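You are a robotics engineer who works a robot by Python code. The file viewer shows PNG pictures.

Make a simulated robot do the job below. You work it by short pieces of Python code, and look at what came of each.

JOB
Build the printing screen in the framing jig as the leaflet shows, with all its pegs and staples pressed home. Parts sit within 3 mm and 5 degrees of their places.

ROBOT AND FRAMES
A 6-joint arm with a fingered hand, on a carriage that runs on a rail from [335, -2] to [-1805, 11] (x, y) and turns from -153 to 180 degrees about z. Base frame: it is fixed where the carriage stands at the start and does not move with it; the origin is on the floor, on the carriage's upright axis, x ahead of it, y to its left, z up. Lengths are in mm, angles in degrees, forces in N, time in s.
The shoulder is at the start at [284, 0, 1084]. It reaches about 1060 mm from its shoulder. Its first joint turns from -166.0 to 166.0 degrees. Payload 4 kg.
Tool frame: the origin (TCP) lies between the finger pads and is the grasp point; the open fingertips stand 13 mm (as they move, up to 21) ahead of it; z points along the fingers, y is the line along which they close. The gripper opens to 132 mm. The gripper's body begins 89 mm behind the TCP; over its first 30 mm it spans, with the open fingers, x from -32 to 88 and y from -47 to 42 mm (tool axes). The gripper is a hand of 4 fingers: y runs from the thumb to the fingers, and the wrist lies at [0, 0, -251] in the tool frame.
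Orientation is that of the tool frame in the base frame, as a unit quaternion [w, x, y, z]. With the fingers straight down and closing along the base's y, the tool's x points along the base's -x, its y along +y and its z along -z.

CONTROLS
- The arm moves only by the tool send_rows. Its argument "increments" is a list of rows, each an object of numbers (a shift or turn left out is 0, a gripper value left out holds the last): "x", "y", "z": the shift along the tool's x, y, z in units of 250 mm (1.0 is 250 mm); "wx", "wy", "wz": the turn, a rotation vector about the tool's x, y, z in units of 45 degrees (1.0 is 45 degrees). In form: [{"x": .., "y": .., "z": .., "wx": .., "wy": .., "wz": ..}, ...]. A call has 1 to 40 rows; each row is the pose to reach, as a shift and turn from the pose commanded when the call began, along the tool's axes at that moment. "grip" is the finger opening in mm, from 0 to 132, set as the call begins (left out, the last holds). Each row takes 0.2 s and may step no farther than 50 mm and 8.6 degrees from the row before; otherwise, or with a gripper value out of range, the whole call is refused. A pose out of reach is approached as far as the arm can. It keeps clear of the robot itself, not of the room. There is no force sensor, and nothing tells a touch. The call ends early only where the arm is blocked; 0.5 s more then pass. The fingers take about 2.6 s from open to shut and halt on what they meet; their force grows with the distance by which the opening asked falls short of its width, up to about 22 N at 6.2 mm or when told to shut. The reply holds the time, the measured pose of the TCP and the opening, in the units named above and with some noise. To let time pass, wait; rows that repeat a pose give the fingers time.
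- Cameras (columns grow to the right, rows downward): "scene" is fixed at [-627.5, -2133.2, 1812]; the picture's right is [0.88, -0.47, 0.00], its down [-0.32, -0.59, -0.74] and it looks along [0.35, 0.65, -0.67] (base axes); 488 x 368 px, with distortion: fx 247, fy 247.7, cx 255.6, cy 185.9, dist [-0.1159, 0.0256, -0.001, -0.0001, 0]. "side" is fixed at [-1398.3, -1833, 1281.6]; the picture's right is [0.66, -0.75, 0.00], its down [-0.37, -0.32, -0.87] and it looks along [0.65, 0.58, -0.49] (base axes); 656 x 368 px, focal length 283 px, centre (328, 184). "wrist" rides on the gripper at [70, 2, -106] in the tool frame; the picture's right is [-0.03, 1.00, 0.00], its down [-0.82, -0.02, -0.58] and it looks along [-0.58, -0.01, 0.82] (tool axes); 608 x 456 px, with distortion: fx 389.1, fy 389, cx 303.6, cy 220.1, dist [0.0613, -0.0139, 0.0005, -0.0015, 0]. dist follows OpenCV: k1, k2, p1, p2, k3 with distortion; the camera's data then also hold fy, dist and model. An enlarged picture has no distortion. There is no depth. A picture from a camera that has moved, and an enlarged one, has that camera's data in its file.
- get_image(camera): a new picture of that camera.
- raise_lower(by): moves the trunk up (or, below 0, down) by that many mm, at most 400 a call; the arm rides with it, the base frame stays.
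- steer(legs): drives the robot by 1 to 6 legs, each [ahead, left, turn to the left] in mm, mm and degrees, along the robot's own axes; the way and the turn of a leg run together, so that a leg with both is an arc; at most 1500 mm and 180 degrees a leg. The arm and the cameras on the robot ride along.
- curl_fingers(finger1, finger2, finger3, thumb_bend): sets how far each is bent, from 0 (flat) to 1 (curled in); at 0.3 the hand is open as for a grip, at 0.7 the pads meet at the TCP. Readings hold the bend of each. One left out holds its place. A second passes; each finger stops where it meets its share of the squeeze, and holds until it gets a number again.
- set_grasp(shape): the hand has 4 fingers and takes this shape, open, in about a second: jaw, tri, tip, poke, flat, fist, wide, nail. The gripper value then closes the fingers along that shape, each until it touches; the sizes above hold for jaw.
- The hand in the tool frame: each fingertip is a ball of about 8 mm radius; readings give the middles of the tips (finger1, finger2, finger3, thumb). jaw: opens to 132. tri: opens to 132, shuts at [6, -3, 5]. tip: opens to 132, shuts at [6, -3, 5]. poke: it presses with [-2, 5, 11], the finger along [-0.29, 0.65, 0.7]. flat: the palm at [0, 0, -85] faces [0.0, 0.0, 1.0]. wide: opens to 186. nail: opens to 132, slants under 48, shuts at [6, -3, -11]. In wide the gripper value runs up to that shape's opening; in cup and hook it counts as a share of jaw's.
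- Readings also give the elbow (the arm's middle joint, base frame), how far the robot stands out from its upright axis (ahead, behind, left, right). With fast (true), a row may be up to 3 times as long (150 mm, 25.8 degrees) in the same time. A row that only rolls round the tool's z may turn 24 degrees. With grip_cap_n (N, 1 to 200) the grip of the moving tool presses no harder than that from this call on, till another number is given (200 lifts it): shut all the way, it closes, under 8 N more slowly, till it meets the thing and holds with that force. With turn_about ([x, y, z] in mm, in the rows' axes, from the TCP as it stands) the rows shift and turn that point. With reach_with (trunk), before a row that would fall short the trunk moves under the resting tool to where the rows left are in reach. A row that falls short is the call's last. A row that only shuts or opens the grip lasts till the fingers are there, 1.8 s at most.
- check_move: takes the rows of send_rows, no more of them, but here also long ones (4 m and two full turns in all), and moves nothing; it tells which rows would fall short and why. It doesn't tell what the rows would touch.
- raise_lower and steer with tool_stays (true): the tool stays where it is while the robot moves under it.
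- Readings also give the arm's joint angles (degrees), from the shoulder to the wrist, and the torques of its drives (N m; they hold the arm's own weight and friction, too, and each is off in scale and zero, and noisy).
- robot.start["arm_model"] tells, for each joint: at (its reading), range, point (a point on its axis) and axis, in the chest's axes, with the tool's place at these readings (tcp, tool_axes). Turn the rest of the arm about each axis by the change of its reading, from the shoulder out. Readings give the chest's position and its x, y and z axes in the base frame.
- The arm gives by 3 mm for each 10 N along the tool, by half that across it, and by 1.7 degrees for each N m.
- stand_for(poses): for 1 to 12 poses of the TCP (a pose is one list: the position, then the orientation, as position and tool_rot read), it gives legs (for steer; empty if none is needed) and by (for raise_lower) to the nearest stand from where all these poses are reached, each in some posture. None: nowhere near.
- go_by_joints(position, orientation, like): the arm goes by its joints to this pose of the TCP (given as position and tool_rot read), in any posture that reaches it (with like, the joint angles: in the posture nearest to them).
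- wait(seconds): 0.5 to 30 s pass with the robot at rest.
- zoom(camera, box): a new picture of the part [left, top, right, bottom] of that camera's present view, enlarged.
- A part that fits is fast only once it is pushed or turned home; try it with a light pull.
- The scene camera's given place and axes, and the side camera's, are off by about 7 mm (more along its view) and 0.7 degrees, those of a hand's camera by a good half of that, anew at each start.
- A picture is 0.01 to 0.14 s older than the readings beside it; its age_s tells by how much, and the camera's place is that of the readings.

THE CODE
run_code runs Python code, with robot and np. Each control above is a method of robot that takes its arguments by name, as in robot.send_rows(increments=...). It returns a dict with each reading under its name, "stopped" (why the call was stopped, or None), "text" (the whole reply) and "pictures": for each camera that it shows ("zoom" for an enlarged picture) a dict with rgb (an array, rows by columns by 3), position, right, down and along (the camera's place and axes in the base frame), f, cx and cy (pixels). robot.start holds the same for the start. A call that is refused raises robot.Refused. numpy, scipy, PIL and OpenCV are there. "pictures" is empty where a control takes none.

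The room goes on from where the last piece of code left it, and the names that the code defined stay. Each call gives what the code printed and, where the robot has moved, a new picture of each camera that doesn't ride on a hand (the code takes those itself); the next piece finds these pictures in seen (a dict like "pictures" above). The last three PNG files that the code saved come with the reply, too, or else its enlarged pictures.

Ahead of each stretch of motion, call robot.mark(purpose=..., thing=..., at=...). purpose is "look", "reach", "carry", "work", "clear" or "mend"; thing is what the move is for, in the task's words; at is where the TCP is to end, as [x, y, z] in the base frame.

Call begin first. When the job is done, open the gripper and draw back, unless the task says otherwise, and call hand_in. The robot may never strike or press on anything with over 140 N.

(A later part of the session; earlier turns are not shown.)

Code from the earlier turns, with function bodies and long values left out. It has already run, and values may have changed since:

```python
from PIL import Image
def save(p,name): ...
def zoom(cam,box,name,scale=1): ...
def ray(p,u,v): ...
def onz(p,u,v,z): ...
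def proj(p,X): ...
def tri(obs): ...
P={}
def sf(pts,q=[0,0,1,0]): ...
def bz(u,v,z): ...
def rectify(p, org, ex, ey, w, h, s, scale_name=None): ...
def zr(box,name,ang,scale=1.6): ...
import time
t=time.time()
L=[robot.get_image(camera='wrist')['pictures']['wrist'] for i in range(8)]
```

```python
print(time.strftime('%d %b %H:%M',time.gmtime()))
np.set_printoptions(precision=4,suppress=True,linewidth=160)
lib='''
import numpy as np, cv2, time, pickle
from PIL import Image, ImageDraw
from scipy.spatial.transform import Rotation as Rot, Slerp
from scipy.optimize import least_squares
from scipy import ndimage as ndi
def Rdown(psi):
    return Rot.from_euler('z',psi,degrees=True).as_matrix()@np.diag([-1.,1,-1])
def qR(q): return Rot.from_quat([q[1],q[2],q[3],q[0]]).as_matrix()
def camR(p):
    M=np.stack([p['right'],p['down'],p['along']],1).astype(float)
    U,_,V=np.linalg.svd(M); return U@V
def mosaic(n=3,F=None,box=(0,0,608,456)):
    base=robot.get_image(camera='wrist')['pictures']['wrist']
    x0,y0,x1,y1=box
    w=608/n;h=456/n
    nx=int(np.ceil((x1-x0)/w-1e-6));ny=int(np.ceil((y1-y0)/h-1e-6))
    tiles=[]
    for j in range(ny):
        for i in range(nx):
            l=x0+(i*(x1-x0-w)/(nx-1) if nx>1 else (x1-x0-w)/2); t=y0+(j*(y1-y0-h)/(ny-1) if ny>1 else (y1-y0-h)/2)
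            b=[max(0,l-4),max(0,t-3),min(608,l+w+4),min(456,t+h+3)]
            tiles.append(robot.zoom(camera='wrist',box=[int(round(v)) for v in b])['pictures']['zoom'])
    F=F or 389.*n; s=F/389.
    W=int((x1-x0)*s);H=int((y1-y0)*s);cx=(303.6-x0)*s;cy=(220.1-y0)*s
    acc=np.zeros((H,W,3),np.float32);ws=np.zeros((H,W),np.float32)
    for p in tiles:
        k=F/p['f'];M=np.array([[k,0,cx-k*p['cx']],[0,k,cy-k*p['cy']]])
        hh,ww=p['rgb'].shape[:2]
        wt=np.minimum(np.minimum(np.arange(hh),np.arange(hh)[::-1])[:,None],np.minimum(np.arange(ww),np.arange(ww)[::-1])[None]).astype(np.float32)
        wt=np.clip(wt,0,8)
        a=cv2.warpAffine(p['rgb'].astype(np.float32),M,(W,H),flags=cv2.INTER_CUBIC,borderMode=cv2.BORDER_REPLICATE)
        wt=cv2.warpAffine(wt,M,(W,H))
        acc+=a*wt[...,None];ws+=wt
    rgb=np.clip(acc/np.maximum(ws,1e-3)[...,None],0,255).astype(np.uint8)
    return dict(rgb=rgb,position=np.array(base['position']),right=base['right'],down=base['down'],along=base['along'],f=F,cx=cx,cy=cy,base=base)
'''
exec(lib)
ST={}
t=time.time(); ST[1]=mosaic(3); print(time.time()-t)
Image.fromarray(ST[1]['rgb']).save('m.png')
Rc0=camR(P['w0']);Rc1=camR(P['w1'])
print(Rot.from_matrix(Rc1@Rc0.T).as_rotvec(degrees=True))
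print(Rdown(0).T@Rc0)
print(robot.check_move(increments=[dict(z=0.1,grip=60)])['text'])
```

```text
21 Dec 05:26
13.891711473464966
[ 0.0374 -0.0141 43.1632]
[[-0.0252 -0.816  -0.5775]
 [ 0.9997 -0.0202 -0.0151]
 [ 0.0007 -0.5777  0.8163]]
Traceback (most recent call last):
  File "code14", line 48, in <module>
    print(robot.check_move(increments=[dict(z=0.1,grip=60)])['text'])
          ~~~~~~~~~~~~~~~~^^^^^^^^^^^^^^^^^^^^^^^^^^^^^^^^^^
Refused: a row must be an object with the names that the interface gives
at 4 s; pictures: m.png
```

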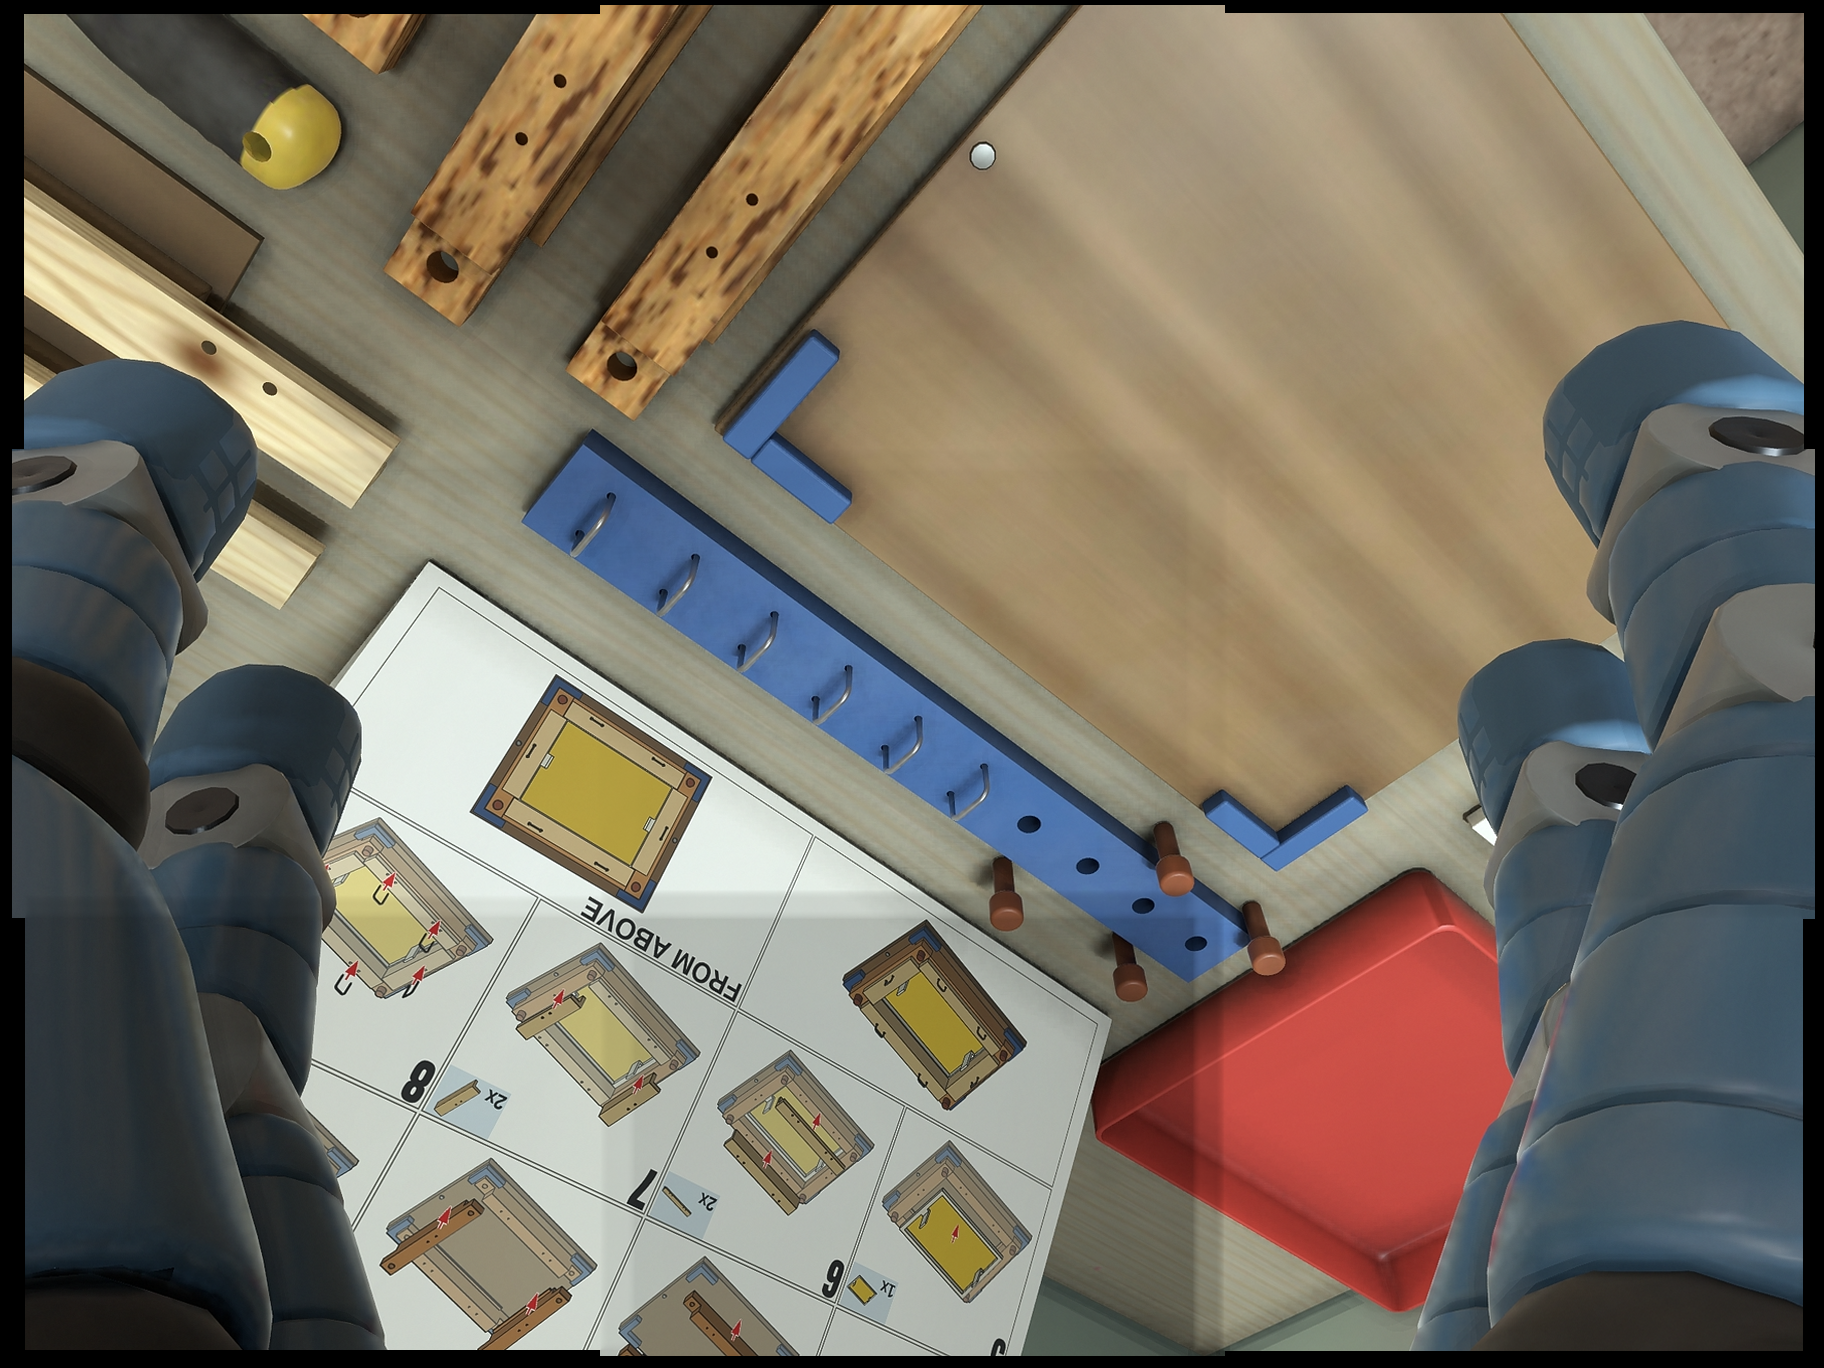

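```python
np.set_printoptions(precision=2,suppress=True,linewidth=160)
def plane_of(p,a,b):
    o,d1=ray(p,*a);o,d2=ray(p,*b);n=np.cross(d1,d2);return o,n/np.linalg.norm(n)
def hit(pl,p,u,v):
    o,d=ray(p,u,v);return o+d*((pl[0]-o)@pl[1])/(d@pl[1])
S=ST[1]
pl=plane_of(P['w0b'],(318/2,511/2),(930/2,505/2))
print('strip far edge',hit(pl,S,353,508),hit(pl,S,30,295))
pl=plane_of(P['w0b'],(291/2,645/2),(875/2,640/2))
print('strip2 far edge',hit(pl,S,282,608))
for z in (820,):
  for n,(u,v),dz in [('b1 far hole',(622,366),15),('b1 h1',(712,252),30),('b1 h2',(752,199),30),('b1 endL',(567,371),15),('b1 endR',(634,419),15),('b1 e',(835,5),30),('b1 shL',(604,323),30),('b2 hole',(442,266),15),('b2h1',(521,138),30),('b2h2',(560,80),30),('screw',(982,155),12),('jigFR',(776,432),12),('jigFL',(1279,826),12),('peg',(1163,828),0),('peg',(1251,908),0),('peg',(1003,864),0),('stap1a',(610,497),15),('stap1b',(579,535),15),('stap6a',(984,767),15),('stap6b',(951,795),15)]:
    print(n,onz(S,u,v,z+dz))
```

```text
strip far edge [1103.1   189.17  868.8 ] [1099.35   76.69  870.69]
strip2 far edge [1158.17  188.76  871.92]
b1 far hole [1009.29  234.04  835.  ]
b1 h1 [949.46 233.38 850.  ]
b1 h2 [927.2  233.07 850.  ]
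b1 endL [1024.26  220.11  835.  ]
b1 endR [1023.67  248.93  835.  ]
b1 e [866.95 218.06 850.  ]
b1 shL [993.58 219.87 850.  ]
b2 hole [1020.48  167.36  835.  ]
b2h1 [960.84 167.78 850.  ]
b2h2 [938.45 168.08 850.  ]
screw [870.24 282.62 832.  ]
jigFR [993.67 292.48 832.  ]
jigFL [993.94 598.58 832.  ]
peg [1038.08  568.16  820.  ]
peg [1045.32  645.94  820.  ]
peg [1108.72  526.43  820.  ]
stap1a [1057.19  260.28  835.  ]
stap1b [1079.72  260.41  835.  ]
stap6a [1059.76  465.06  835.  ]
stap6b [1082.43  465.42  835.  ]
at 4 s; pictures: none, as the robot has not moved
```

```python
lib2='''
LOG=[]
class C: pass
CMD=C()
def dense_path(wps,blend):
    # wps: list of (pos,R). returns arrays of pos, Rot with rounded corners
    n=len(wps);Pp=[np.array(w[0],float) for w in wps];Rs=[Rot.from_matrix(w[1]) for w in wps]
    def ev(i,t):
        rv=(Rs[i].inv()*Rs[i+1]).as_rotvec()
        return Pp[i]+(Pp[i+1]-Pp[i])*t, Rs[i]*Rot.from_rotvec(rv*t)
    Ls=[max(np.linalg.norm(Pp[i+1]-Pp[i]),1e-6) for i in range(n-1)]
    bl=[0]+[min(blend[i-1] if hasattr(blend,'__len__') else blend,0.48*Ls[i-1],0.48*Ls[i]) for i in range(1,n-1)]+[0]
    out=[]
    for i in range(n-1):
        t0=bl[i]/Ls[i];t1=1-bl[i+1]/Ls[i]
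        for t in np.linspace(t0,t1,60): out.append(ev(i,t)+(i,))
        if i<n-2 and bl[i+1]>0:
            a=ev(i,t1);c=ev(i+1,bl[i+1]/Ls[i+1]);b=(Pp[i+1],Rs[i+1])
            ra=(b[1].inv()*a[1]).as_rotvec();rc=(b[1].inv()*c[1]).as_rotvec()
            for s in np.linspace(0,1,30)[1:-1]:
                out.append(((1-s)**2*a[0]+2*s*(1-s)*b[0]+s*s*c[0], b[1]*Rot.from_rotvec((1-s)**2*ra+s*s*rc),i+s))
    return out
def plan(wps,v=40,w=8.0,blend=30,acc=14):
    # v: mm per row (scalar or one per segment)
    D=dense_path([(CMD.p,CMD.R)]+list(wps),blend)
    nseg=len(wps);vs=np.array(v if hasattr(v,'__len__') else [v]*nseg,float)
    N=len(D);dl=np.zeros(N-1);vm=np.zeros(N)
    for k in range(N-1):
        d=np.linalg.norm(D[k+1][0]-D[k][0]);a=np.degrees((D[k][1].inv()*D[k+1][1]).magnitude())
        vv=np.interp(D[k][2],np.arange(nseg),vs)
        dl[k]=max(d,a*vv/w,1e-9);vm[k]=vv
    vm[-1]=vm[-2];v0=min(2.,vs.min())
    vm[0]=v0;vm[-1]=v0
    for k in range(1,N): vm[k]=min(vm[k],np.sqrt(vm[k-1]**2+2*acc*dl[k-1]))
    for k in range(N-2,-1,-1): vm[k]=min(vm[k],np.sqrt(vm[k+1]**2+2*acc*dl[k]))
    T=np.r_[0,np.cumsum(dl/(0.5*(vm[1:]+vm[:-1])))]
    n=max(1,int(np.ceil(T[-1])));res=[]
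    for t in np.linspace(0,T[-1],n+1)[1:]:
        k=min(np.searchsorted(T,t,side='right')-1,N-2);s=(t-T[k])/max(T[k+1]-T[k],1e-12)
        res.append((D[k][0]+(D[k+1][0]-D[k][0])*s,(D[k][1]*Rot.from_rotvec((D[k][1].inv()*D[k+1][1]).as_rotvec()*s)).as_matrix()))
    res[-1]=(np.array(wps[-1][0],float),np.array(wps[-1][1]))
    return res
def torows(poses,p0,R0):
    rows=[]
    for p,R in poses:
        d=R0.T@(p-p0)/250;w=Rot.from_matrix(R0.T@R).as_rotvec(degrees=True)/45
        rows.append(dict(x=float(d[0]),y=float(d[1]),z=float(d[2]),wx=float(w[0]),wy=float(w[1]),wz=float(w[2])))
    return rows
def yaw_of(R): return float(np.degrees(np.arctan2(-R[0,1],R[1,1])))
def report(r,verbose=True):
    global LAST
    LAST=r
    dp=np.array(r['position'])-CMD.p;dr=Rot.from_matrix(qR(r['tool_rot'])@CMD.R.T).as_rotvec(degrees=True)
    LOG.append(dict(p=CMD.p.copy(),R=CMD.R.copy(),r={k:v for k,v in r.items() if k!='pictures'}))
    if verbose: print('t',r['clock'],'cmd',CMD.p.round(1),'yaw %.2f'%yaw_of(CMD.R),'| dp',dp.round(1),'dr',dr.round(2),'| w',r['gripper_width'],'stopped',r['stopped'],'chest',r['chest position'],'\\n   tips',r['fingertips'],'\\n   q',r['joint angles'],'tau',r['joint torques'])
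def send(poses,verbose=True,**kw):
    first=True
    while poses:
        part=poses[:40];poses=poses[40:]
        r=robot.send_rows(increments=torows(part,CMD.p,CMD.R),**(kw if first else {}));first=False
        CMD.p,CMD.R=part[-1][0].copy(),part[-1][1].copy()
        report(r,verbose)
        if r['stopped']:
            print('STOPPED',r['text']);raise RuntimeError('stopped')
    return r
def check(poses):
    t=robot.check_move(increments=torows(poses[:40],CMD.p,CMD.R))['text']
    return t
def go(wps,v=40,w=8.0,blend=30,acc=14,chk=True,**kw):
    poses=plan(wps,v,w,blend,acc)
    if chk:
        t=check(poses if len(poses)<=40 else poses[len(poses)%2-1::-2][::-1][-40:] if False else poses[::-1][::int(np.ceil(len(poses)/40))][::-1])
        if not t.startswith('every row is in reach'): print(t);raise RuntimeError('reach')
    return send(poses,**kw)
def grip(g,**kw): return send([(CMD.p.copy(),CMD.R.copy())],grip=g,**kw)
def station(k,n=3,box=(0,0,608,456),show='m.png'):
    s=mosaic(n,box=box);s['cmd']=(CMD.p.copy(),CMD.R.copy());s['read']={a:b for a,b in LAST.items() if a!='pictures'}
    ST[k]=s
    Rc=camR(s);print('cam in cmd tool',(CMD.R.T@(s['position']-CMD.p)).round(2),Rot.from_matrix(CMD.R.T@Rc@RC0.T).as_rotvec(degrees=True).round(3))
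    if show: Image.fromarray(s['rgb']).save(show)
    return s
'''
exec(lib2)
RC0=Rdown(0).T@Rc0
CMD.R=Rdown(43.2); CMD.p=np.array(ST[1]['position'])-CMD.R@np.array([70,1,-106.5])
print(CMD.p)
ST[1]['cmd']=(CMD.p.copy(),CMD.R.copy())
robot.mark(purpose='reach',thing='first long frame bar',at=[868,233,1030])
r=go([([868,233,1030],Rdown(0))])
s=station(2)
```

```text
[ 872.81  254.49 1137.4 ]
t 6.9 cmd [ 868.  233. 1030.] yaw -0.00 | dp [ 0.9 -1.4 -1.6] dr [-0.11  0.    0.  ] | w 131.9 stopped None chest [510.4, 194.8, 1083.6] 
   tips [[18.5, 74.3, 5.0], [-17.7, 74.5, 5.4], [-18.7, -73.6, 4.5], [18.5, -74.2, 5.4]] 
   q [37.1, 2.4, 0.0, 130.6, 0.0, 47.1, -83.8] tau [-0.44, -10.3, 0.1, -7.14, 0.05, 0.07, 0.03]
cam in cmd tool [  67.6    0.3 -104.8] [-0.02  0.04  0.01]
at 7 s; pictures: scene, side, m.png
```

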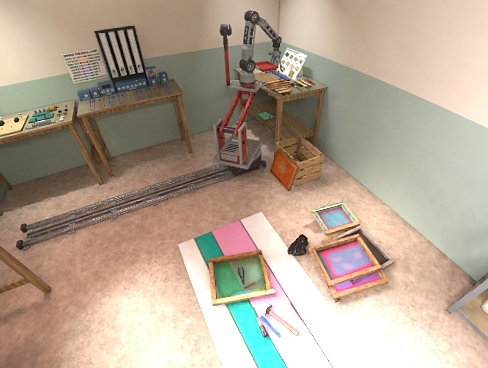

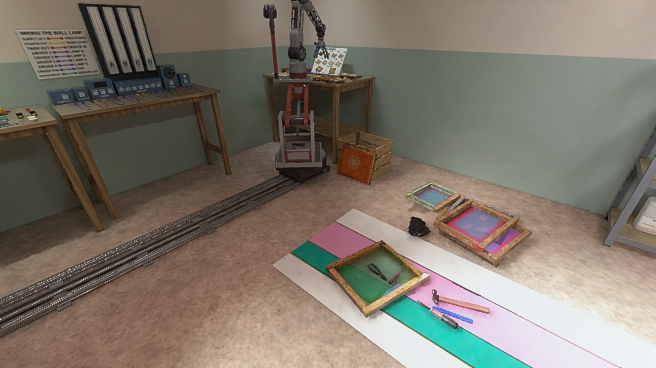

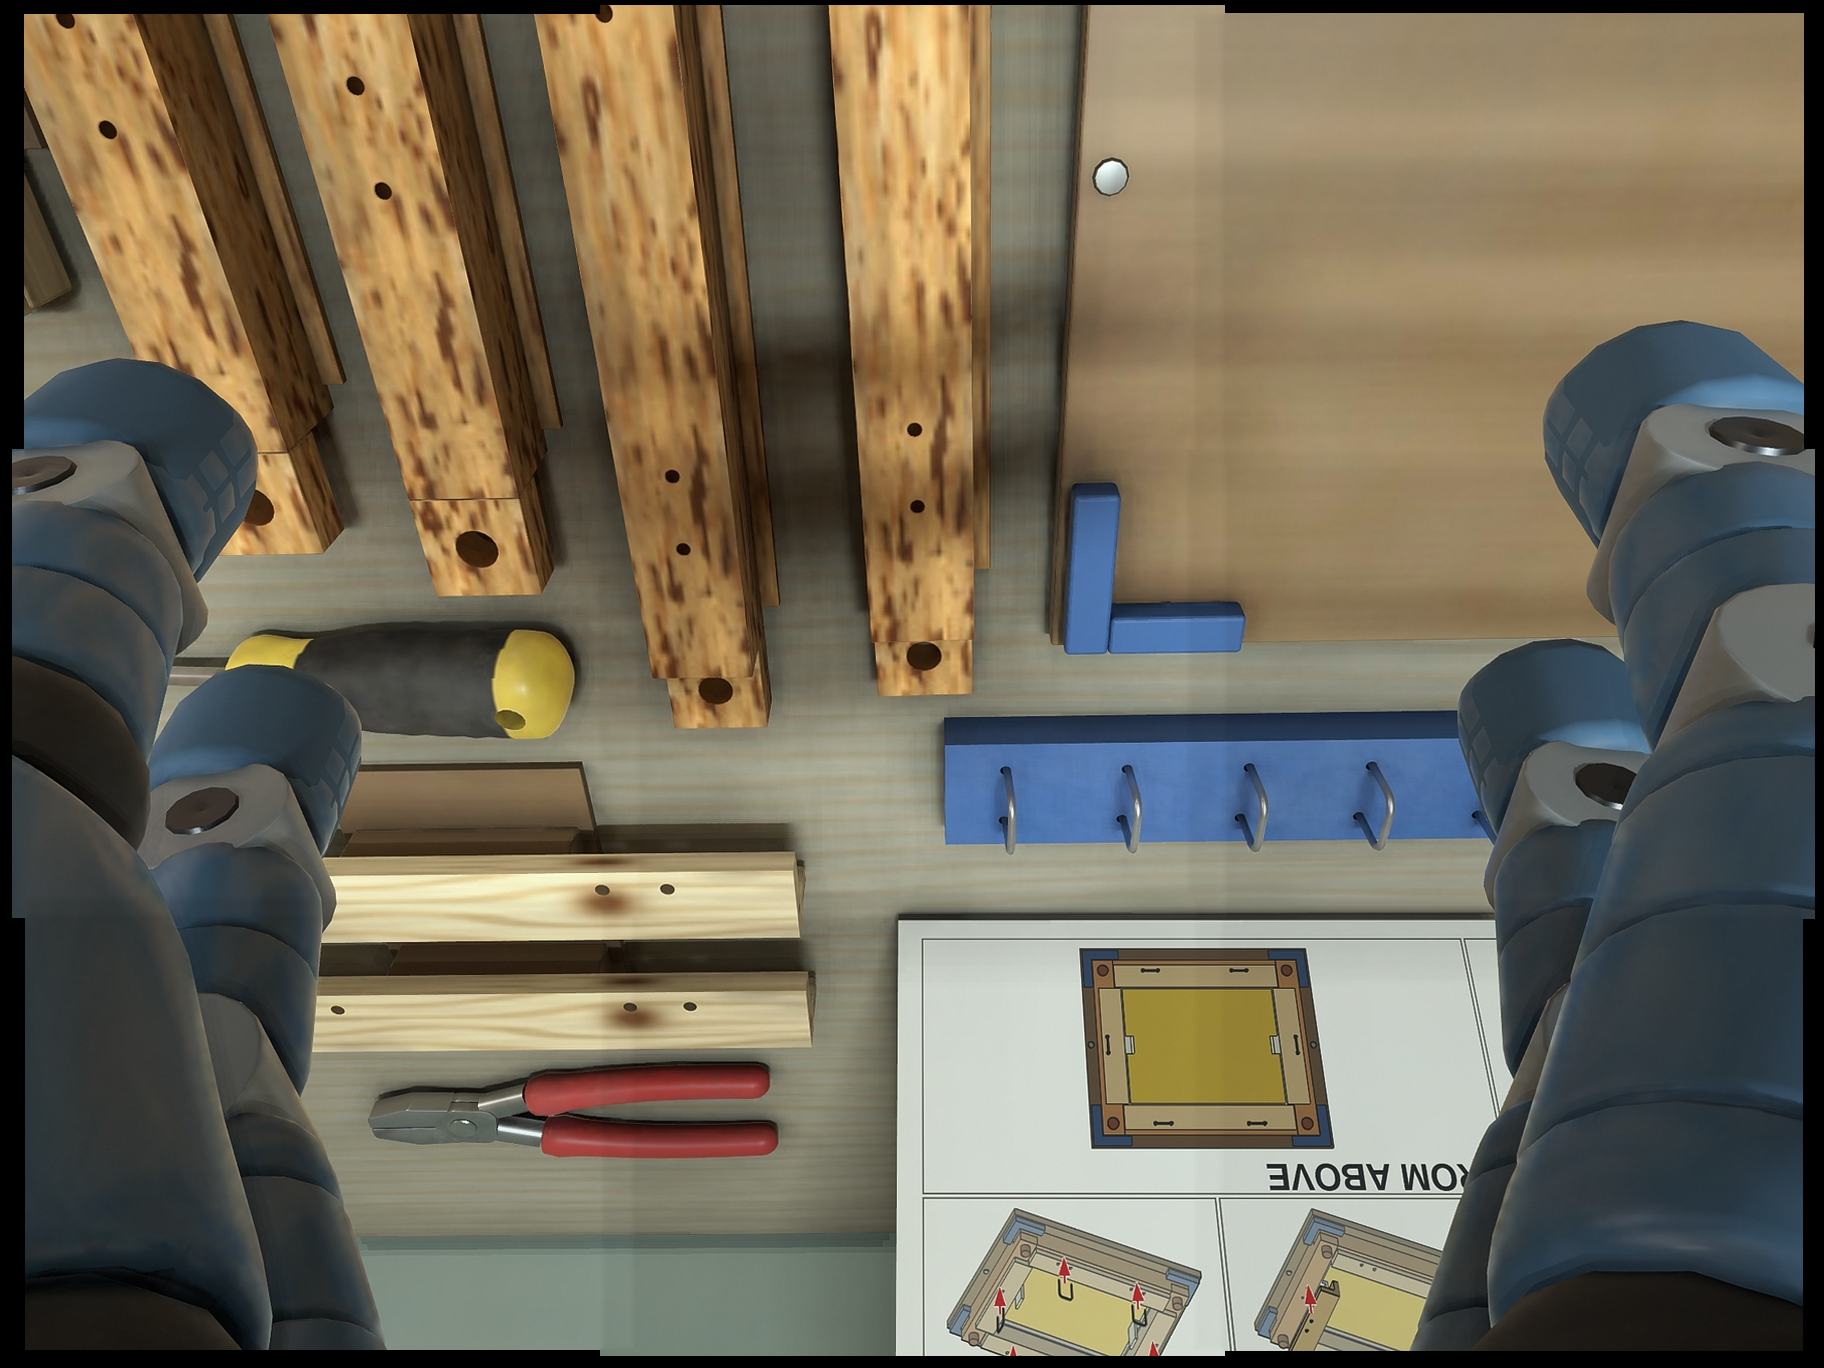

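```python
lib3='''
def K_of(s): return s['f'],s['cx'],s['cy']
class Cam:
    def __init__(s,pic,pos=None,R=None):
        s.rgb=pic['rgb'];s.f,s.cx,s.cy=K_of(pic);s.p=np.array(pic['position'],float) if pos is None else np.array(pos,float);s.R=camR(pic) if R is None else R
    def proj(s,X):
        Y=(np.atleast_2d(np.array(X,float))-s.p)@s.R
        return np.stack([s.cx+s.f*Y[:,0]/Y[:,2],s.cy+s.f*Y[:,1]/Y[:,2]],1)
    def rays(s,uv):
        uv=np.atleast_2d(np.array(uv,float));d=np.c_[(uv[:,0]-s.cx)/s.f,(uv[:,1]-s.cy)/s.f,np.ones(len(uv))]@s.R.T
        return d/np.linalg.norm(d,axis=1,keepdims=True)
    def onz(s,uv,z):
        d=s.rays(uv);X=s.p+d*((z-s.p[2])/d[:,2])[:,None]
        return X[0] if np.ndim(uv)==1 else X
    def onplane(s,uv,o,n):
        d=s.rays(uv);X=s.p+d*(((np.array(o)-s.p)@n)/(d@n))[:,None]
        return X[0] if np.ndim(uv)==1 else X
    def rect(s,o,ex,ey,w,h,sc):
        jj,ii=np.mgrid[0:int(h*sc),0:int(w*sc)]
        X=np.array(o,float)[None]+ii.reshape(-1,1)/sc*np.array(ex,float)[None]+jj.reshape(-1,1)/sc*np.array(ey,float)[None]
        uv=s.proj(X).astype(np.float32).reshape(int(h*sc),int(w*sc),2)
        return cv2.remap(s.rgb,uv[...,0],uv[...,1],cv2.INTER_CUBIC)
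    def top(s,x0,x1,y0,y1,z,sc):
        # image: right = -y, down = -x (seen from above, robot at the bottom)
        return s.rect([x1,y1,z],[0,-1,0],[-1,0,0],y1-y0,x1-x0,sc)
def tri2(obs):
    A=np.zeros((3,3));b=np.zeros(3)
    for c,uv in obs:
        d=c.rays(uv)[0];M=np.eye(3)-np.outer(d,d);A+=M;b+=M@c.p
    X=np.linalg.solve(A,b)
    return X,[float(np.linalg.norm(c.proj(X)[0]-uv)) for c,uv in obs]
def gray(a): return cv2.cvtColor(a,cv2.COLOR_RGB2GRAY)
def tie(ca,cb,z=840,gate=3.0,box=(700,1350,-120,950),sc=3.0):
    x0,x1,y0,y1=box;out=[]
    ims=[c.top(x0,x1,y0,y1,z,sc) for c in (ca,cb)]
    m=((ims[0].sum(2)>0)&(ims[1].sum(2)>0)).astype(np.uint8);m=cv2.dilate(m,np.ones((60,60),np.uint8))
    sift=cv2.SIFT_create(contrastThreshold=0.02)
    kd=[sift.detectAndCompute(gray(i),m) for i in ims]
    if kd[0][1] is None or kd[1][1] is None: return out
    def XY(k): 
        a=np.array([q.pt for q in k]);return np.c_[x1-a[:,1]/sc,y1-a[:,0]/sc,np.full(len(a),z)]
    Xa,Xb=XY(kd[0][0]),XY(kd[1][0]);ua,ub=ca.proj(Xa),cb.proj(Xb)
    da,db=ca.rays(ua),cb.rays(ub);t=cb.p-ca.p
    aa=np.array([q.angle for q in kd[0][0]]);ab=np.array([q.angle for q in kd[1][0]])
    seen_=set()
    for i in range(len(Xa)):
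        n=np.cross(t,da[i]);n/=np.linalg.norm(n)
        e=np.abs((Xb-cb.p)@n)
        ok=np.where((e<gate)&(np.linalg.norm(Xb-Xa[i],axis=1)<70)&(np.abs((ab-aa[i]+180)%360-180)<25))[0]
        if len(ok)==0: continue
        dd=np.linalg.norm(kd[1][1][ok]-kd[0][1][i],axis=1);o=np.argsort(dd)
        if dd[o[0]]>170 or (len(o)>1 and dd[o[0]]>0.7*dd[o[1]]): continue
        j=ok[o[0]];key=(round(ua[i][0]),round(ua[i][1]))
        if key in seen_ or kd[0][0][i].size>25: continue
        X,res=tri2([(ca,ua[i]),(cb,ub[j])])
        if 795<X[2]<1100: out.append((ua[i],ub[j],X));seen_.add(key)
    return out
'''
exec(lib3)
c1,c2=Cam(ST[1]),Cam(ST[2])
T12=tie(c1,c2);print(len(T12))
im=ST[2]['rgb'].copy()
for a_,b_,X in T12:
    cv2.circle(im,(int(b_[0]),int(b_[1])),4,(255,0,0),1);cv2.putText(im,'%d'%(X[2]-800),(int(b_[0])+4,int(b_[1])),0,0.4,(0,0,255),1)
Image.fromarray(im).save('m.png')
```

```text
338
at 7 s; pictures: m.png
```

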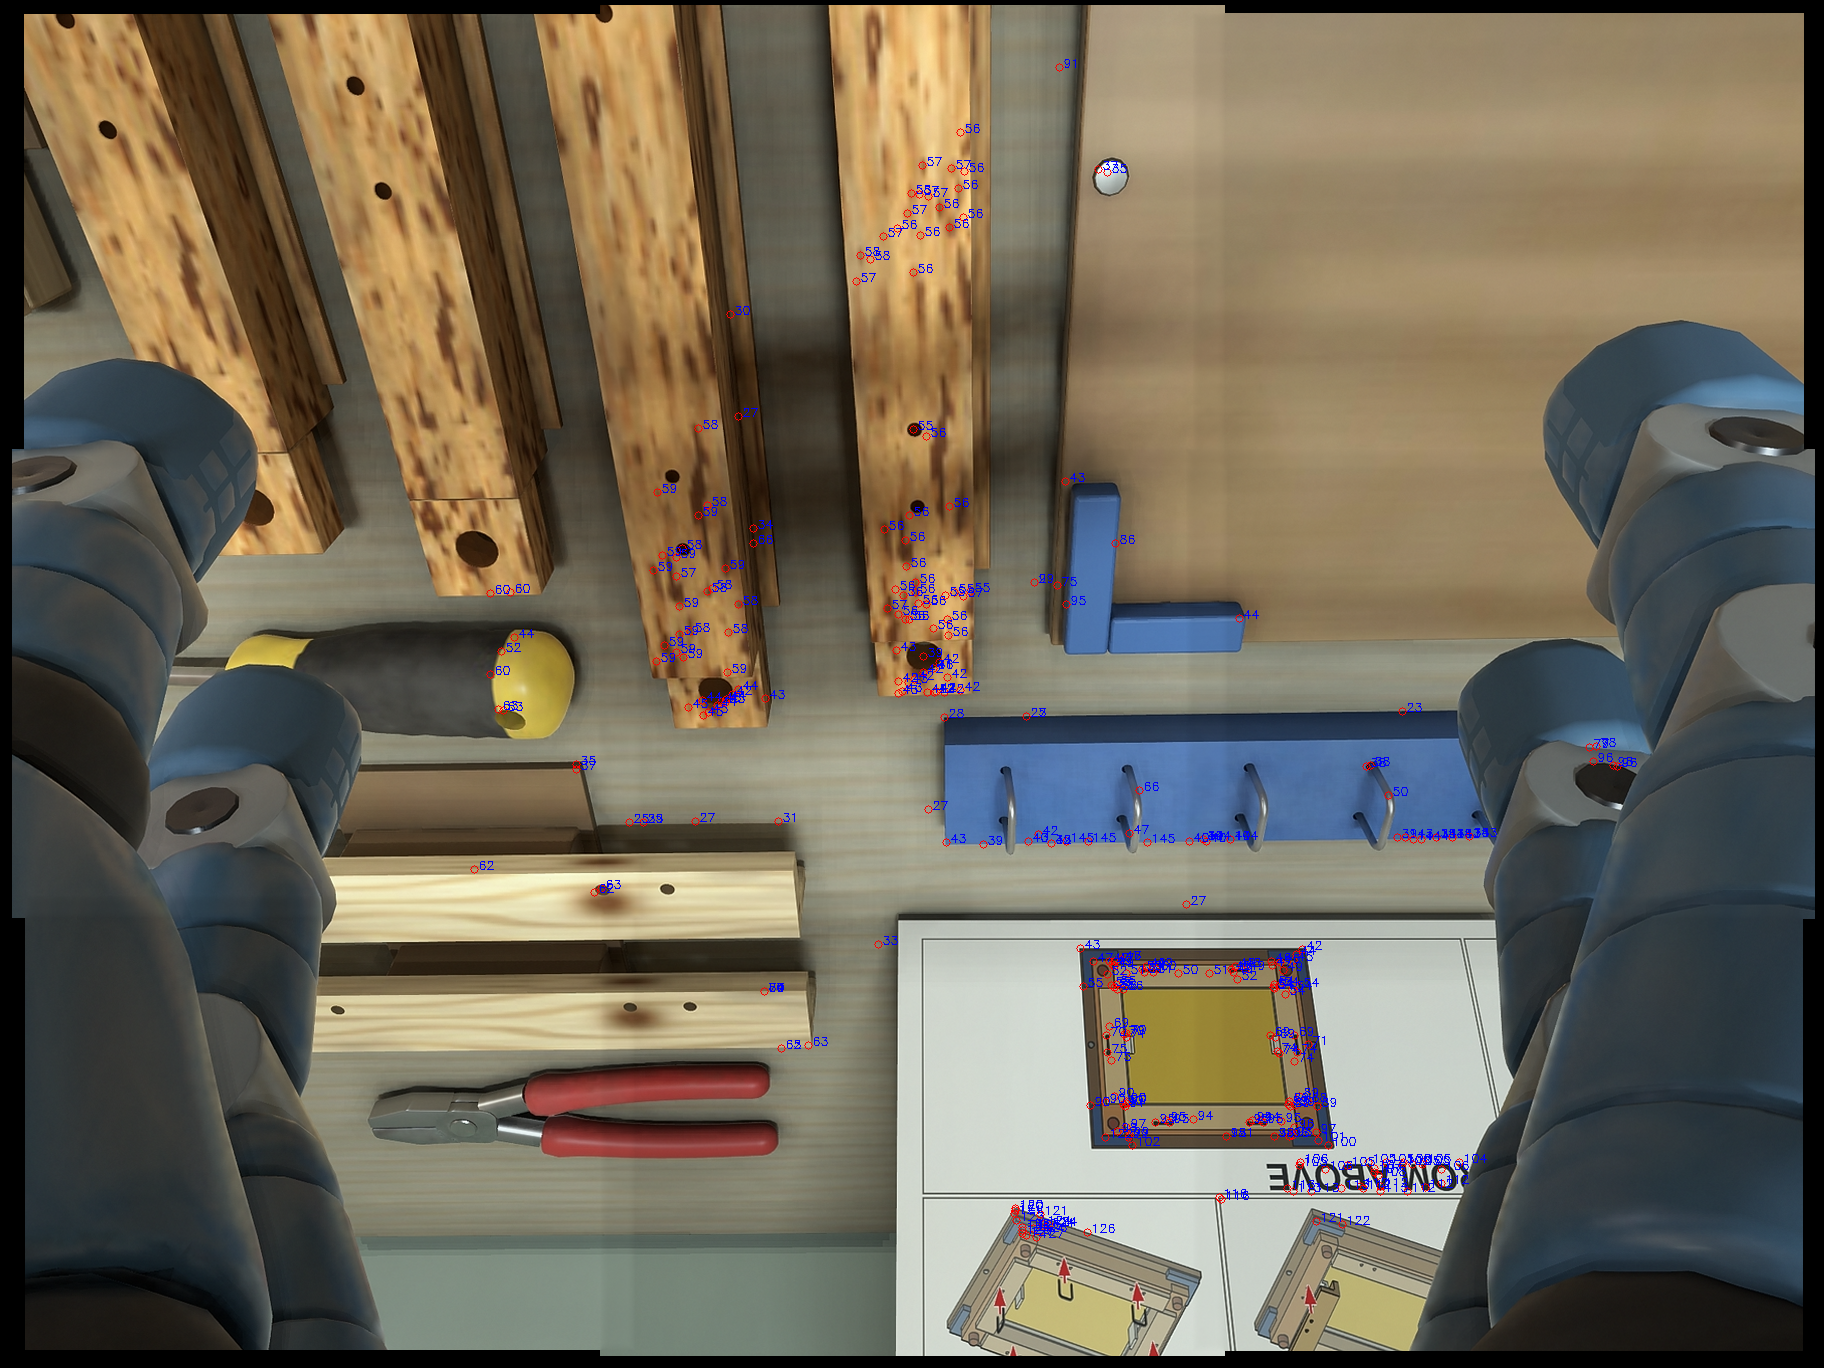

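```python
lib4='''
import scipy.sparse as sp, scipy.sparse.linalg as spl
def skew(v): return np.array([[0,-v[2],v[1]],[v[2],0,-v[0]],[-v[1],v[0],0]])
def ex(v): return Rot.from_rotvec(v).as_matrix()
def lg(R): return Rot.from_matrix(R).as_rotvec()
TM=np.array([69.7,1.5,-106.2])
class BA:
    def __init__(s):
        s.cam={};s.pts={};s.obs=[];s.m=np.zeros(6);s.lev={};s.levz={};s.sp=0.55;s.sr=np.radians(0.05);s.ext=[]
    def add_station(s,k,pic):
        Rr=camR(pic);pr=np.array(pic['position'],float)
        c=dict(pr=pr,Rr=Rr,R=Rr@ex(s.m[3:]),p=pr+Rr@s.m[:3],rd=None)
        if pic.get('read'): c['rd']=np.array(pic['read']['position'],float)
        s.cam[k]=c
    def C(s,k,pic=None):
        return Cam(pic if pic is not None else ST[k],s.cam[k]['p'].copy(),s.cam[k]['R'].copy())
    def tool(s,k):
        c=s.cam[k];Rn=c['R']@ex(-s.m[3:]);pn=c['p']-Rn@s.m[:3];Rt=Rn@RC0.T
        return pn-Rt@TM,Rt
    def add(s,name,k,uv,pic=None,sig=0.7,X=None):
        pic=pic if pic is not None else ST[k]
        s.obs=[o for o in s.obs if not(o[0]==name and o[1]==k)] if isinstance(name,str) else s.obs
        s.obs.append((name,k,np.array([(uv[0]-pic['cx'])/pic['f'],(uv[1]-pic['cy'])/pic['f']]),sig/pic['f']))
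        if X is not None and name not in s.pts: s.pts[name]=np.array(X,float)
    def prior(s,c,m):
        Rn=c['R']@ex(-m[3:]);pn=c['p']-Rn@m[:3]
        r=[(pn-c['pr'])/s.sp,lg(Rn@c['Rr'].T)/s.sr]
        r.append((pn-Rn@RC0.T@TM-c['rd'])/0.7 if c['rd'] is not None else np.zeros(3))
        return np.concatenate(r)
    def solve(s,it=12,verbose=True):
        ks=list(s.cam);ki={k:6+6*i for i,k in enumerate(ks)};n0=6+6*len(ks)
        cnt={}
        for o in s.obs: cnt[o[0]]=cnt.get(o[0],0)+1
        names=[n for n in s.pts if cnt.get(n,0)>=2 or (cnt.get(n,0)>=1 and n in s.lev)];ni={n:i for i,n in enumerate(names)}
        gs=sorted({s.lev[n][0] for n in names if n in s.lev});gi={g:n0+3*len(names)+i for i,g in enumerate(gs)};N=n0+3*len(names)+len(gs)
        for g in gs:
            if g not in s.levz: s.levz[g]=np.median([s.pts[n][2] for n in names if n in s.lev and s.lev[n][0]==g])
        ob=[o for o in s.obs if o[0] in ni];oi=np.array([ni[o[0]] for o in ob]);ok=np.array([ks.index(o[1]) for o in ob]);ouv=np.array([o[2] for o in ob]);osg=np.array([o[3] for o in ob]);M=len(ob)
        X=np.array([s.pts[n] for n in names])
        for itn in range(it):
            Rs=np.array([s.cam[k]['R'] for k in ks]);ps=np.array([s.cam[k]['p'] for k in ks])
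            D=X[oi]-ps[ok];Y=np.einsum('ni,nij->nj',D,Rs[ok]);r=(Y[:,:2]/Y[:,2:]-ouv)/osg[:,None]
            e=np.linalg.norm(r,axis=1);cs=max(1.5,12*0.6**itn);w=1/np.sqrt(1+(e/cs)**2)
            if itn>=it-4: w=w*(e<5)+1e-3*(e>=5)
            A=np.zeros((M,2,3));A[:,0,0]=A[:,1,1]=1/Y[:,2];A[:,:,2]=-Y[:,:2]/Y[:,2:]**2;A*=(w/osg)[:,None,None]
            JX=np.einsum('nij,nkj->nik',A,Rs[ok]);Jr=np.cross(JX,D[:,None,:])
            rows=np.repeat(np.arange(2*M),9);cols=np.repeat(np.c_[n0+3*oi[:,None]+np.arange(3),6+6*ok[:,None]+np.arange(6)][:,None,:],2,1).ravel();vals=np.concatenate([JX,-JX,Jr],2).ravel()
            res=list((r*w[:,None]).ravel());R_=[];C_=[];V_=[]
            def put(rv,cs_,J):
                for a in range(len(rv)):
                    for b_,cc in enumerate(cs_): R_.append(len(res));C_.append(cc);V_.append(J[a][b_])
                    res.append(rv[a])
            for k in ks:
                c=s.cam[k];r0=s.prior(c,s.m);J=np.zeros((9,12))
                for j in range(12):
                    d=np.zeros(12);h=1e-3 if j%6<3 else 1e-6;d[j]=h
                    c2=dict(c,p=c['p']+d[6:9],R=ex(d[9:])@c['R']);J[:,j]=(s.prior(c2,s.m+d[:6])-r0)/h
                put(r0,list(range(6))+list(range(ki[k],ki[k]+6)),J)
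            sg=np.r_[[2.5]*3,[np.radians(0.3)]*3];put(s.m/sg,range(6),np.diag(1/sg))
            for n in names:
                if n in s.lev:
                    g,sz=s.lev[n];d=(X[ni[n],2]-s.levz[g])/sz;ww=1/np.sqrt(1+(d/max(2,cs))**2)
                    put([d*ww],[n0+3*ni[n]+2,gi[g]],[[ww/sz,-ww/sz]])
            J=sp.csr_matrix((np.r_[vals,V_],(np.r_[rows,R_].astype(int),np.r_[cols,C_].astype(int))),shape=(len(res),N))
            H=(J.T@J+sp.eye(N)*1e-5).tocsc();lu=spl.splu(H,permc_spec='MMD_AT_PLUS_A',diag_pivot_thresh=0,options=dict(SymmetricMode=True));d=-lu.solve(J.T@np.array(res))
            s.m+=d[:6]
            for k in ks: c=s.cam[k];c['p']=c['p']+d[ki[k]:ki[k]+3];c['R']=ex(d[ki[k]+3:ki[k]+6])@c['R']
            X+=np.clip(d[n0:n0+3*len(names)].reshape(-1,3),-20,20)
            for g in gs: s.levz[g]+=d[gi[g]]
        for n in names: s.pts[n]=X[ni[n]].copy()
        s.err={(o[0],o[1]):ee for o,ee in zip(ob,e)}
        E=np.zeros((N,6));E[:6]=np.eye(6);sd=np.sqrt(np.diag(lu.solve(E)[:6]))
        if verbose:
            print('obs',M,'median e %.2f'%np.median(e),'outl',int((e>5).sum()),'mount t',s.m[:3].round(2),'+-',sd[:3].round(2),'r',np.degrees(s.m[3:]).round(3),'+-',np.degrees(sd[3:]).round(3))
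            print('levels',{g:round(float(z),2) for g,z in s.levz.items()})
            bad=[(k,round(float(v),1)) for k,v in s.err.items() if isinstance(k[0],str) and v>3]
            if bad: print('bad',bad)
    def show(s,ks=None):
        for k in ks or s.cam:
            r=s.prior(s.cam[k],s.m);t=''
            if k in ST and 'cmd' in ST[k]:
                p,R=s.tool(k);t=' tool-cmd %s %s'%((p-ST[k]['cmd'][0]).round(2),np.degrees(lg(R@ST[k]['cmd'][1].T)).round(2))
            print(k,'-rep',(r[:3]*s.sp).round(2),np.degrees(r[3:6]*s.sr).round(3),'-read',(r[6:]*0.7).round(2),t)
    def ties(s,ka,kb,pa=None,pb=None,filt=None,mx=250,**kw):
        pa=pa if pa is not None else ST[ka];pb=pb if pb is not None else ST[kb]
        T=tie(s.C(ka,pa),s.C(kb,pb),**kw)
        if filt: T=[t for t in T if filt(t[2])]
        if len(T)>mx: T=[T[i] for i in np.random.default_rng(0).choice(len(T),mx,replace=False)]
        ids=[]
        for ua,ub,X in T:
            n=(ka,kb,len(s.pts));s.add(n,ka,ua,pa,0.8,X);s.add(n,kb,ub,pb,0.8);ids.append(n)
        return ids
'''
exec(lib4)
B=BA()
P['w0']['read']=dict(position=[589.5,-203.8,1137.1]); ST[1]['read']=dict(position=[872.0,254.1,1136.4])
B.add_station(0,P['w0']);B.add_station(1,ST[1]);B.add_station(2,ST[2])
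ids=B.ties(1,2,mx=400)
i2=B.ties(0,2,pa=P['w0b'],gate=6);i3=B.ties(0,2,pa=P['w0a'],gate=6);print(len(i2),len(i3))
for n in i2+i3: print(B.pts[n])
B.solve();B.show()
for n in ids:
    X=B.pts[n]
    if 850<X[2]<863 and X[0]<1000 and 150<X[1]<250: B.lev[n]=('bartop',0.1)
B.solve();B.show()
```

```text
22 5
[1067.55   90.27  870.17]
[1145.94  106.59  847.1 ]
[1265.68   93.14  830.83]
[1084.97   82.74  832.54]
[945.61  56.98 855.88]
[957.54  55.56 856.46]
[1028.78   55.84  846.81]
[1031.17   54.    843.89]
[1032.24   53.17  842.53]
[1041.26   56.36  834.98]
[1033.44   52.25  841.08]
[1256.16   48.75  845.72]
[1042.52   55.44  833.46]
[1035.81   50.42  838.17]
[1000.72   46.64  829.45]
[1231.06   41.13  833.63]
[1234.3    39.71  831.71]
[1145.5    17.83  860.39]
[1157.72   28.32  843.44]
[1243.3    32.69  829.86]
[1146.94   15.5   859.93]
[1072.62  -56.79  874.01]
[856.66 121.9  811.6 ]
[957.51  55.53 856.29]
[885.45  38.86 855.05]
[900.43  39.6  805.88]
[902.17  38.96 807.52]
obs 730 median e 0.17 outl 36 mount t [0.64 1.83 1.29] +- [1.01 1.61 2.09] r [ 0.71 -0.06 -0.04] +- [0.1  0.11 0.1 ]
levels {}
0 -rep [0.19 0.55 0.04] [-0.    0.01  0.01] -read [-0.33 -0.93 -0.27] 
1 -rep [-0.4   0.12 -0.47] [-0.02  0.01  0.07] -read [0.5  0.   0.83]  tool-cmd [-0.31 -0.39 -0.17] [0.02 0.01 0.03]
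2 -rep [-0.37 -0.13 -0.01] [ 0.02 -0.   -0.07] -read [0.76 0.05 0.14]  tool-cmd [ 1.66 -1.35 -1.46] [ 0.05  0.04 -0.09]
obs 730 median e 0.19 outl 36 mount t [0.86 1.8  1.27] +- [0.97 1.6  2.09] r [ 0.69 -0.09 -0.07] +- [0.1 0.1 0.1]
levels {'bartop': 854.82}
0 -rep [0.19 0.56 0.07] [0.   0.01 0.01] -read [-0.32 -0.93 -0.24] 
1 -rep [-0.41  0.12 -0.47] [-0.03  0.01  0.07] -read [ 0.49 -0.01  0.83]  tool-cmd [-0.32 -0.4  -0.17] [0.01 0.01 0.03]
2 -rep [-0.36 -0.13 -0.04] [ 0.02  0.   -0.07] -read [0.76 0.05 0.11]  tool-cmd [ 1.66 -1.35 -1.49] [ 0.05  0.04 -0.08]
at 7 s; pictures: none, as the robot has not moved
```

```python
lib5='''
def samp(c,X):
    sh=X.shape[:-1];uv=c.proj(X.reshape(-1,3)).astype(np.float32)
    out=np.stack([ndi.map_coordinates(c.rgb[...,i],[uv[:,1],uv[:,0]],order=1,mode='nearest',output=np.float32) for i in range(3)],1)
    return out.reshape(sh+(3,))
def peak(g,t):
    i=int(np.argmax(g[1:-1]))+1;a,b_,c_=g[i-1:i+2];den=a-2*b_+c_
    return t[i]+(t[1]-t[0])*(0.5*(a-c_)/den if den<0 and abs(a-c_)<-2*den else 0),b_
def circ(c,X0,r0,sign=1,angs=None,rng=0.45,fixr=False,ex_=(1,0,0),ey_=(0,1,0)):
    X=np.array(X0,float);r=r0;an=np.radians(np.arange(0,360,7.5) if angs is None else np.array(angs));e1=np.array(ex_,float);e2=np.array(ey_,float)
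    for it in range(4):
        wdt=(min(rng*r0+0.5,3.0) if it<2 else min(0.25*r0+0.2,1.0));t=np.linspace(max(0.1,r-wdt),r+wdt,61)
        dirs=np.cos(an)[:,None]*e1+np.sin(an)[:,None]*e2
        I=samp(c,X+dirs[:,None,:]*t[None,:,None])
        px=np.linalg.norm(X-c.p)/c.f
        G=ndi.gaussian_filter1d(I,max(1,0.6*px/(t[1]-t[0])),axis=1,order=1)
        G=G.sum(2)*sign if sign else np.linalg.norm(G,axis=2)
        rr=np.array([peak(g,t)[0] for g in G]);Q=np.c_[np.cos(an)*rr,np.sin(an)*rr]
        f=least_squares(lambda a:np.hypot(Q[:,0]-a[0],Q[:,1]-a[1])-(r0 if fixr else a[2]),[0,0,r],loss='cauchy',f_scale=0.1)
        X=X+f.x[0]*e1+f.x[1]*e2;r=r0 if fixr else f.x[2]
    return X,r,float(np.median(np.abs(f.fun)))
def edge(c,A,Bp,wdt=2.0,sign=0,n=24,nrm=None):
    A=np.array(A,float);Bp=np.array(Bp,float);d=Bp-A;L=np.linalg.norm(d);d/=L
    nn=np.array([-d[1],d[0],0]) if nrm is None else np.array(nrm,float);nn/=np.linalg.norm(nn)
    t=np.linspace(-wdt,wdt,81);s=np.linspace(0,L,n*5)
    I=samp(c,A+s[:,None,None]*d+t[None,:,None]*nn).reshape(n,5,81,3).mean(1);s=s.reshape(n,5).mean(1)
    px=np.linalg.norm(A-c.p)/c.f
    G=ndi.gaussian_filter1d(I,max(1,0.6*px/(t[1]-t[0])),axis=1,order=1);G=G.sum(2)*sign if sign else np.linalg.norm(G,axis=2)
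    o=np.array([peak(g,t)[0] for g in G])
    best=None
    for i in range(n):
        for j in range(i+n//4,n):
            k=(o[j]-o[i])/(s[j]-s[i]);cost=np.minimum(np.abs(o-o[i]-k*(s-s[i])),0.25).sum()
            if best is None or cost<best[0]: best=(cost,o[i]-k*s[i],k)
    f=least_squares(lambda a:a[0]+a[1]*s-o,best[1:],loss='cauchy',f_scale=0.08)
    return A+nn*f.x[0],Bp+nn*(f.x[0]+f.x[1]*L),float(np.median(np.abs(f.fun)))
def topview(c,x0,x1,y0,y1,z,sc,name=None,pts=(),lines=(),step=10):
    im=np.ascontiguousarray(c.top(x0,x1,y0,y1,z,sc))
    def T(X): 
        X=np.array(X,float)
        if len(X)==3: X=c.p+(X-c.p)*(z-c.p[2])/(X[2]-c.p[2])
        return (int(round((y1-X[1])*sc*16)),int(round((x1-X[0])*sc*16)))
    H,W=im.shape[:2]
    for x in np.arange(np.ceil(x0/step)*step,x1,step):
        v=int(round((x1-x)*sc));cv2.line(im,(0,v),(10,v),(255,255,0),1);cv2.line(im,(W-10,v),(W,v),(255,255,0),1);cv2.putText(im,'%d'%x,(12,v+4),0,0.4,(255,255,0),1)
    for y in np.arange(np.ceil(y0/step)*step,y1,step):
        u=int(round((y1-y)*sc));cv2.line(im,(u,0),(u,10),(255,255,0),1);cv2.line(im,(u,H-10),(u,H),(255,255,0),1);cv2.putText(im,'%d'%y,(u-12,22),0,0.4,(255,255,0),1)
    for p in pts: cv2.circle(im,T(p),40,(255,0,0),1,cv2.LINE_AA,4)
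    for l in lines:
        for a,b_ in zip(l[:-1],l[1:]): cv2.line(im,T(a),T(b_),(0,255,0),1,cv2.LINE_AA,4)
    if name: Image.fromarray(im).save(name)
    return im
def crop(c,u0,v0,u1,v1,sc,name=None,pts=(),lines=(),step=50):
    im=cv2.resize(c.rgb[v0:v1,u0:u1],None,fx=sc,fy=sc,interpolation=cv2.INTER_CUBIC)
    def T(X):
        uv=c.proj(X)[0] if len(X)==3 else X
        return (int(round(((uv[0]-u0+.5)*sc-.5)*16)),int(round(((uv[1]-v0+.5)*sc-.5)*16)))
    for p in pts: cv2.circle(im,T(p),40,(255,0,0),1,cv2.LINE_AA,4)
    for l in lines:
        for a,b_ in zip(l[:-1],l[1:]): cv2.line(im,T(a),T(b_),(0,255,0),1,cv2.LINE_AA,4)
    if name: Image.fromarray(im).save(name)
    return im
def addhole(name,k,X0,r0,pic=None,sig=0.4,**kw):
    c=B.C(k,pic);X,r,e=circ(c,X0,r0,**kw);B.add(name,k,c.proj(X)[0],pic,sig,X);return X,r,e
'''
exec(lib5)
c1,c2=B.C(1),B.C(2)
pairs={'b1P':((622,366),(923,656),6),'b1a':((712,252),(917,506),2.2),'b1b':((752,199),(914,429),2.2),'b2P':((442,266),(715,690),6),'b2a':((521,138),(683,549),2.2),'b2b':((560,80),(672,476),2.2),'screwR':((982,155),(1111,177),4.5),'l1a':((269,388),(667,888),2.2),'l1b':((209,347),(602,889),2.2)}
for n,(u1,u2,r0) in pairs.items():
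    X,e=tri2([(c1,u1),(c2,u2)])
    a1=addhole(n,1,c1.onz(u1,X[2]),r0);a2=addhole(n,2,c2.onz(u2,X[2]),r0);print(n,X,np.round(e,1),'r %.2f %.2f e %.2f %.2f'%(a1[1],a2[1],a1[2],a2[2]))
for n in ['b1a','b1b','b2a','b2b']: B.lev[n]=('bartop',0.1)
B.solve()
for n in pairs: print(n,B.pts[n])
c1,c2=B.C(1),B.C(2)
for n,(u1,u2) in {'holder bottom':((592,429),(945,718)),'holder top':((585,444),(945,745)),'holder top far':((522,521),(946,844)),'board corner bottom':((716,428),(1050,634)),'ledge':((712,343),(990,569)),'ledge2':((541,246),(779,606))}.items(): print(n,tri2([(c1,u1),(c2,u2)]))
topview(c2,820,1100,20,380,B.levz['bartop'],4,'t1.png',step=20)
```

```text
b1P [1003.07  231.86  840.95] [0.2 0.3] r 5.35 5.34 e 0.03 0.03
b1a [944.78 231.36 855.35] [0.2 0.2] r 1.90 1.91 e 0.02 0.02
b1b [923.15 231.09 854.63] [0.2 0.2] r 1.89 1.89 e 0.01 0.02
b2P [1014.99  166.47  839.81] [0.2 0.2] r 5.37 5.35 e 0.04 0.04
b2a [956.53 166.92 854.62] [0.2 0.2] r 1.91 1.91 e 0.01 0.02
b2b [934.28 167.25 855.43] [0.2 0.2] r 1.90 1.90 e 0.01 0.02
screwR [866.77 279.57 838.38] [0.5 0.7] r 4.40 4.34 e 0.03 0.03
l1a [1085.36  143.92  855.38] [0.1 0.1] r 2.43 2.44 e 0.02 0.02
l1b [1084.39  122.43  856.32] [0.2 0.2] r 2.44 2.44 e 0.02 0.02
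obs 748 median e 0.19 outl 37 mount t [1.   1.83 1.29] +- [0.96 1.6  2.08] r [ 0.69 -0.11 -0.07] +- [0.1 0.1 0.1]
levels {'bartop': 854.48}
b1P [1003.91  231.91  839.46]
b1a [945.2  231.32 854.48]
b1b [923.29 231.11 854.47]
b2P [1015.34  166.5   839.42]
b2a [956.61 166.93 854.47]
b2b [934.75 167.06 854.47]
screwR [866.93 279.74 837.39]
l1a [1084.89  144.15  856.16]
l1b [1084.72  122.3   856.2 ]
holder bottom (array([1038.93,  238.37,  825.18]), [0.3173176584484061, 0.34743426945144107])
holder top (array([1036.6 ,  238.27,  842.54]), [0.4106717338237832, 0.4533507703122118])
holder top far (array([1081.21,  238.  ,  840.93]), [0.15724244014779068, 0.17035661160391607])
board corner bottom (array([1007.01,  272.87,  824.42]), [1.8450580110847394, 2.167526664551856])
ledge (array([978.91, 252.23, 830.52]), [0.771625002184118, 0.8878055760074334])
ledge2 (array([991.  , 187.63, 829.45]), [0.5345754559761333, 0.5508837285163285])
at 7 s; pictures: t1.png
```

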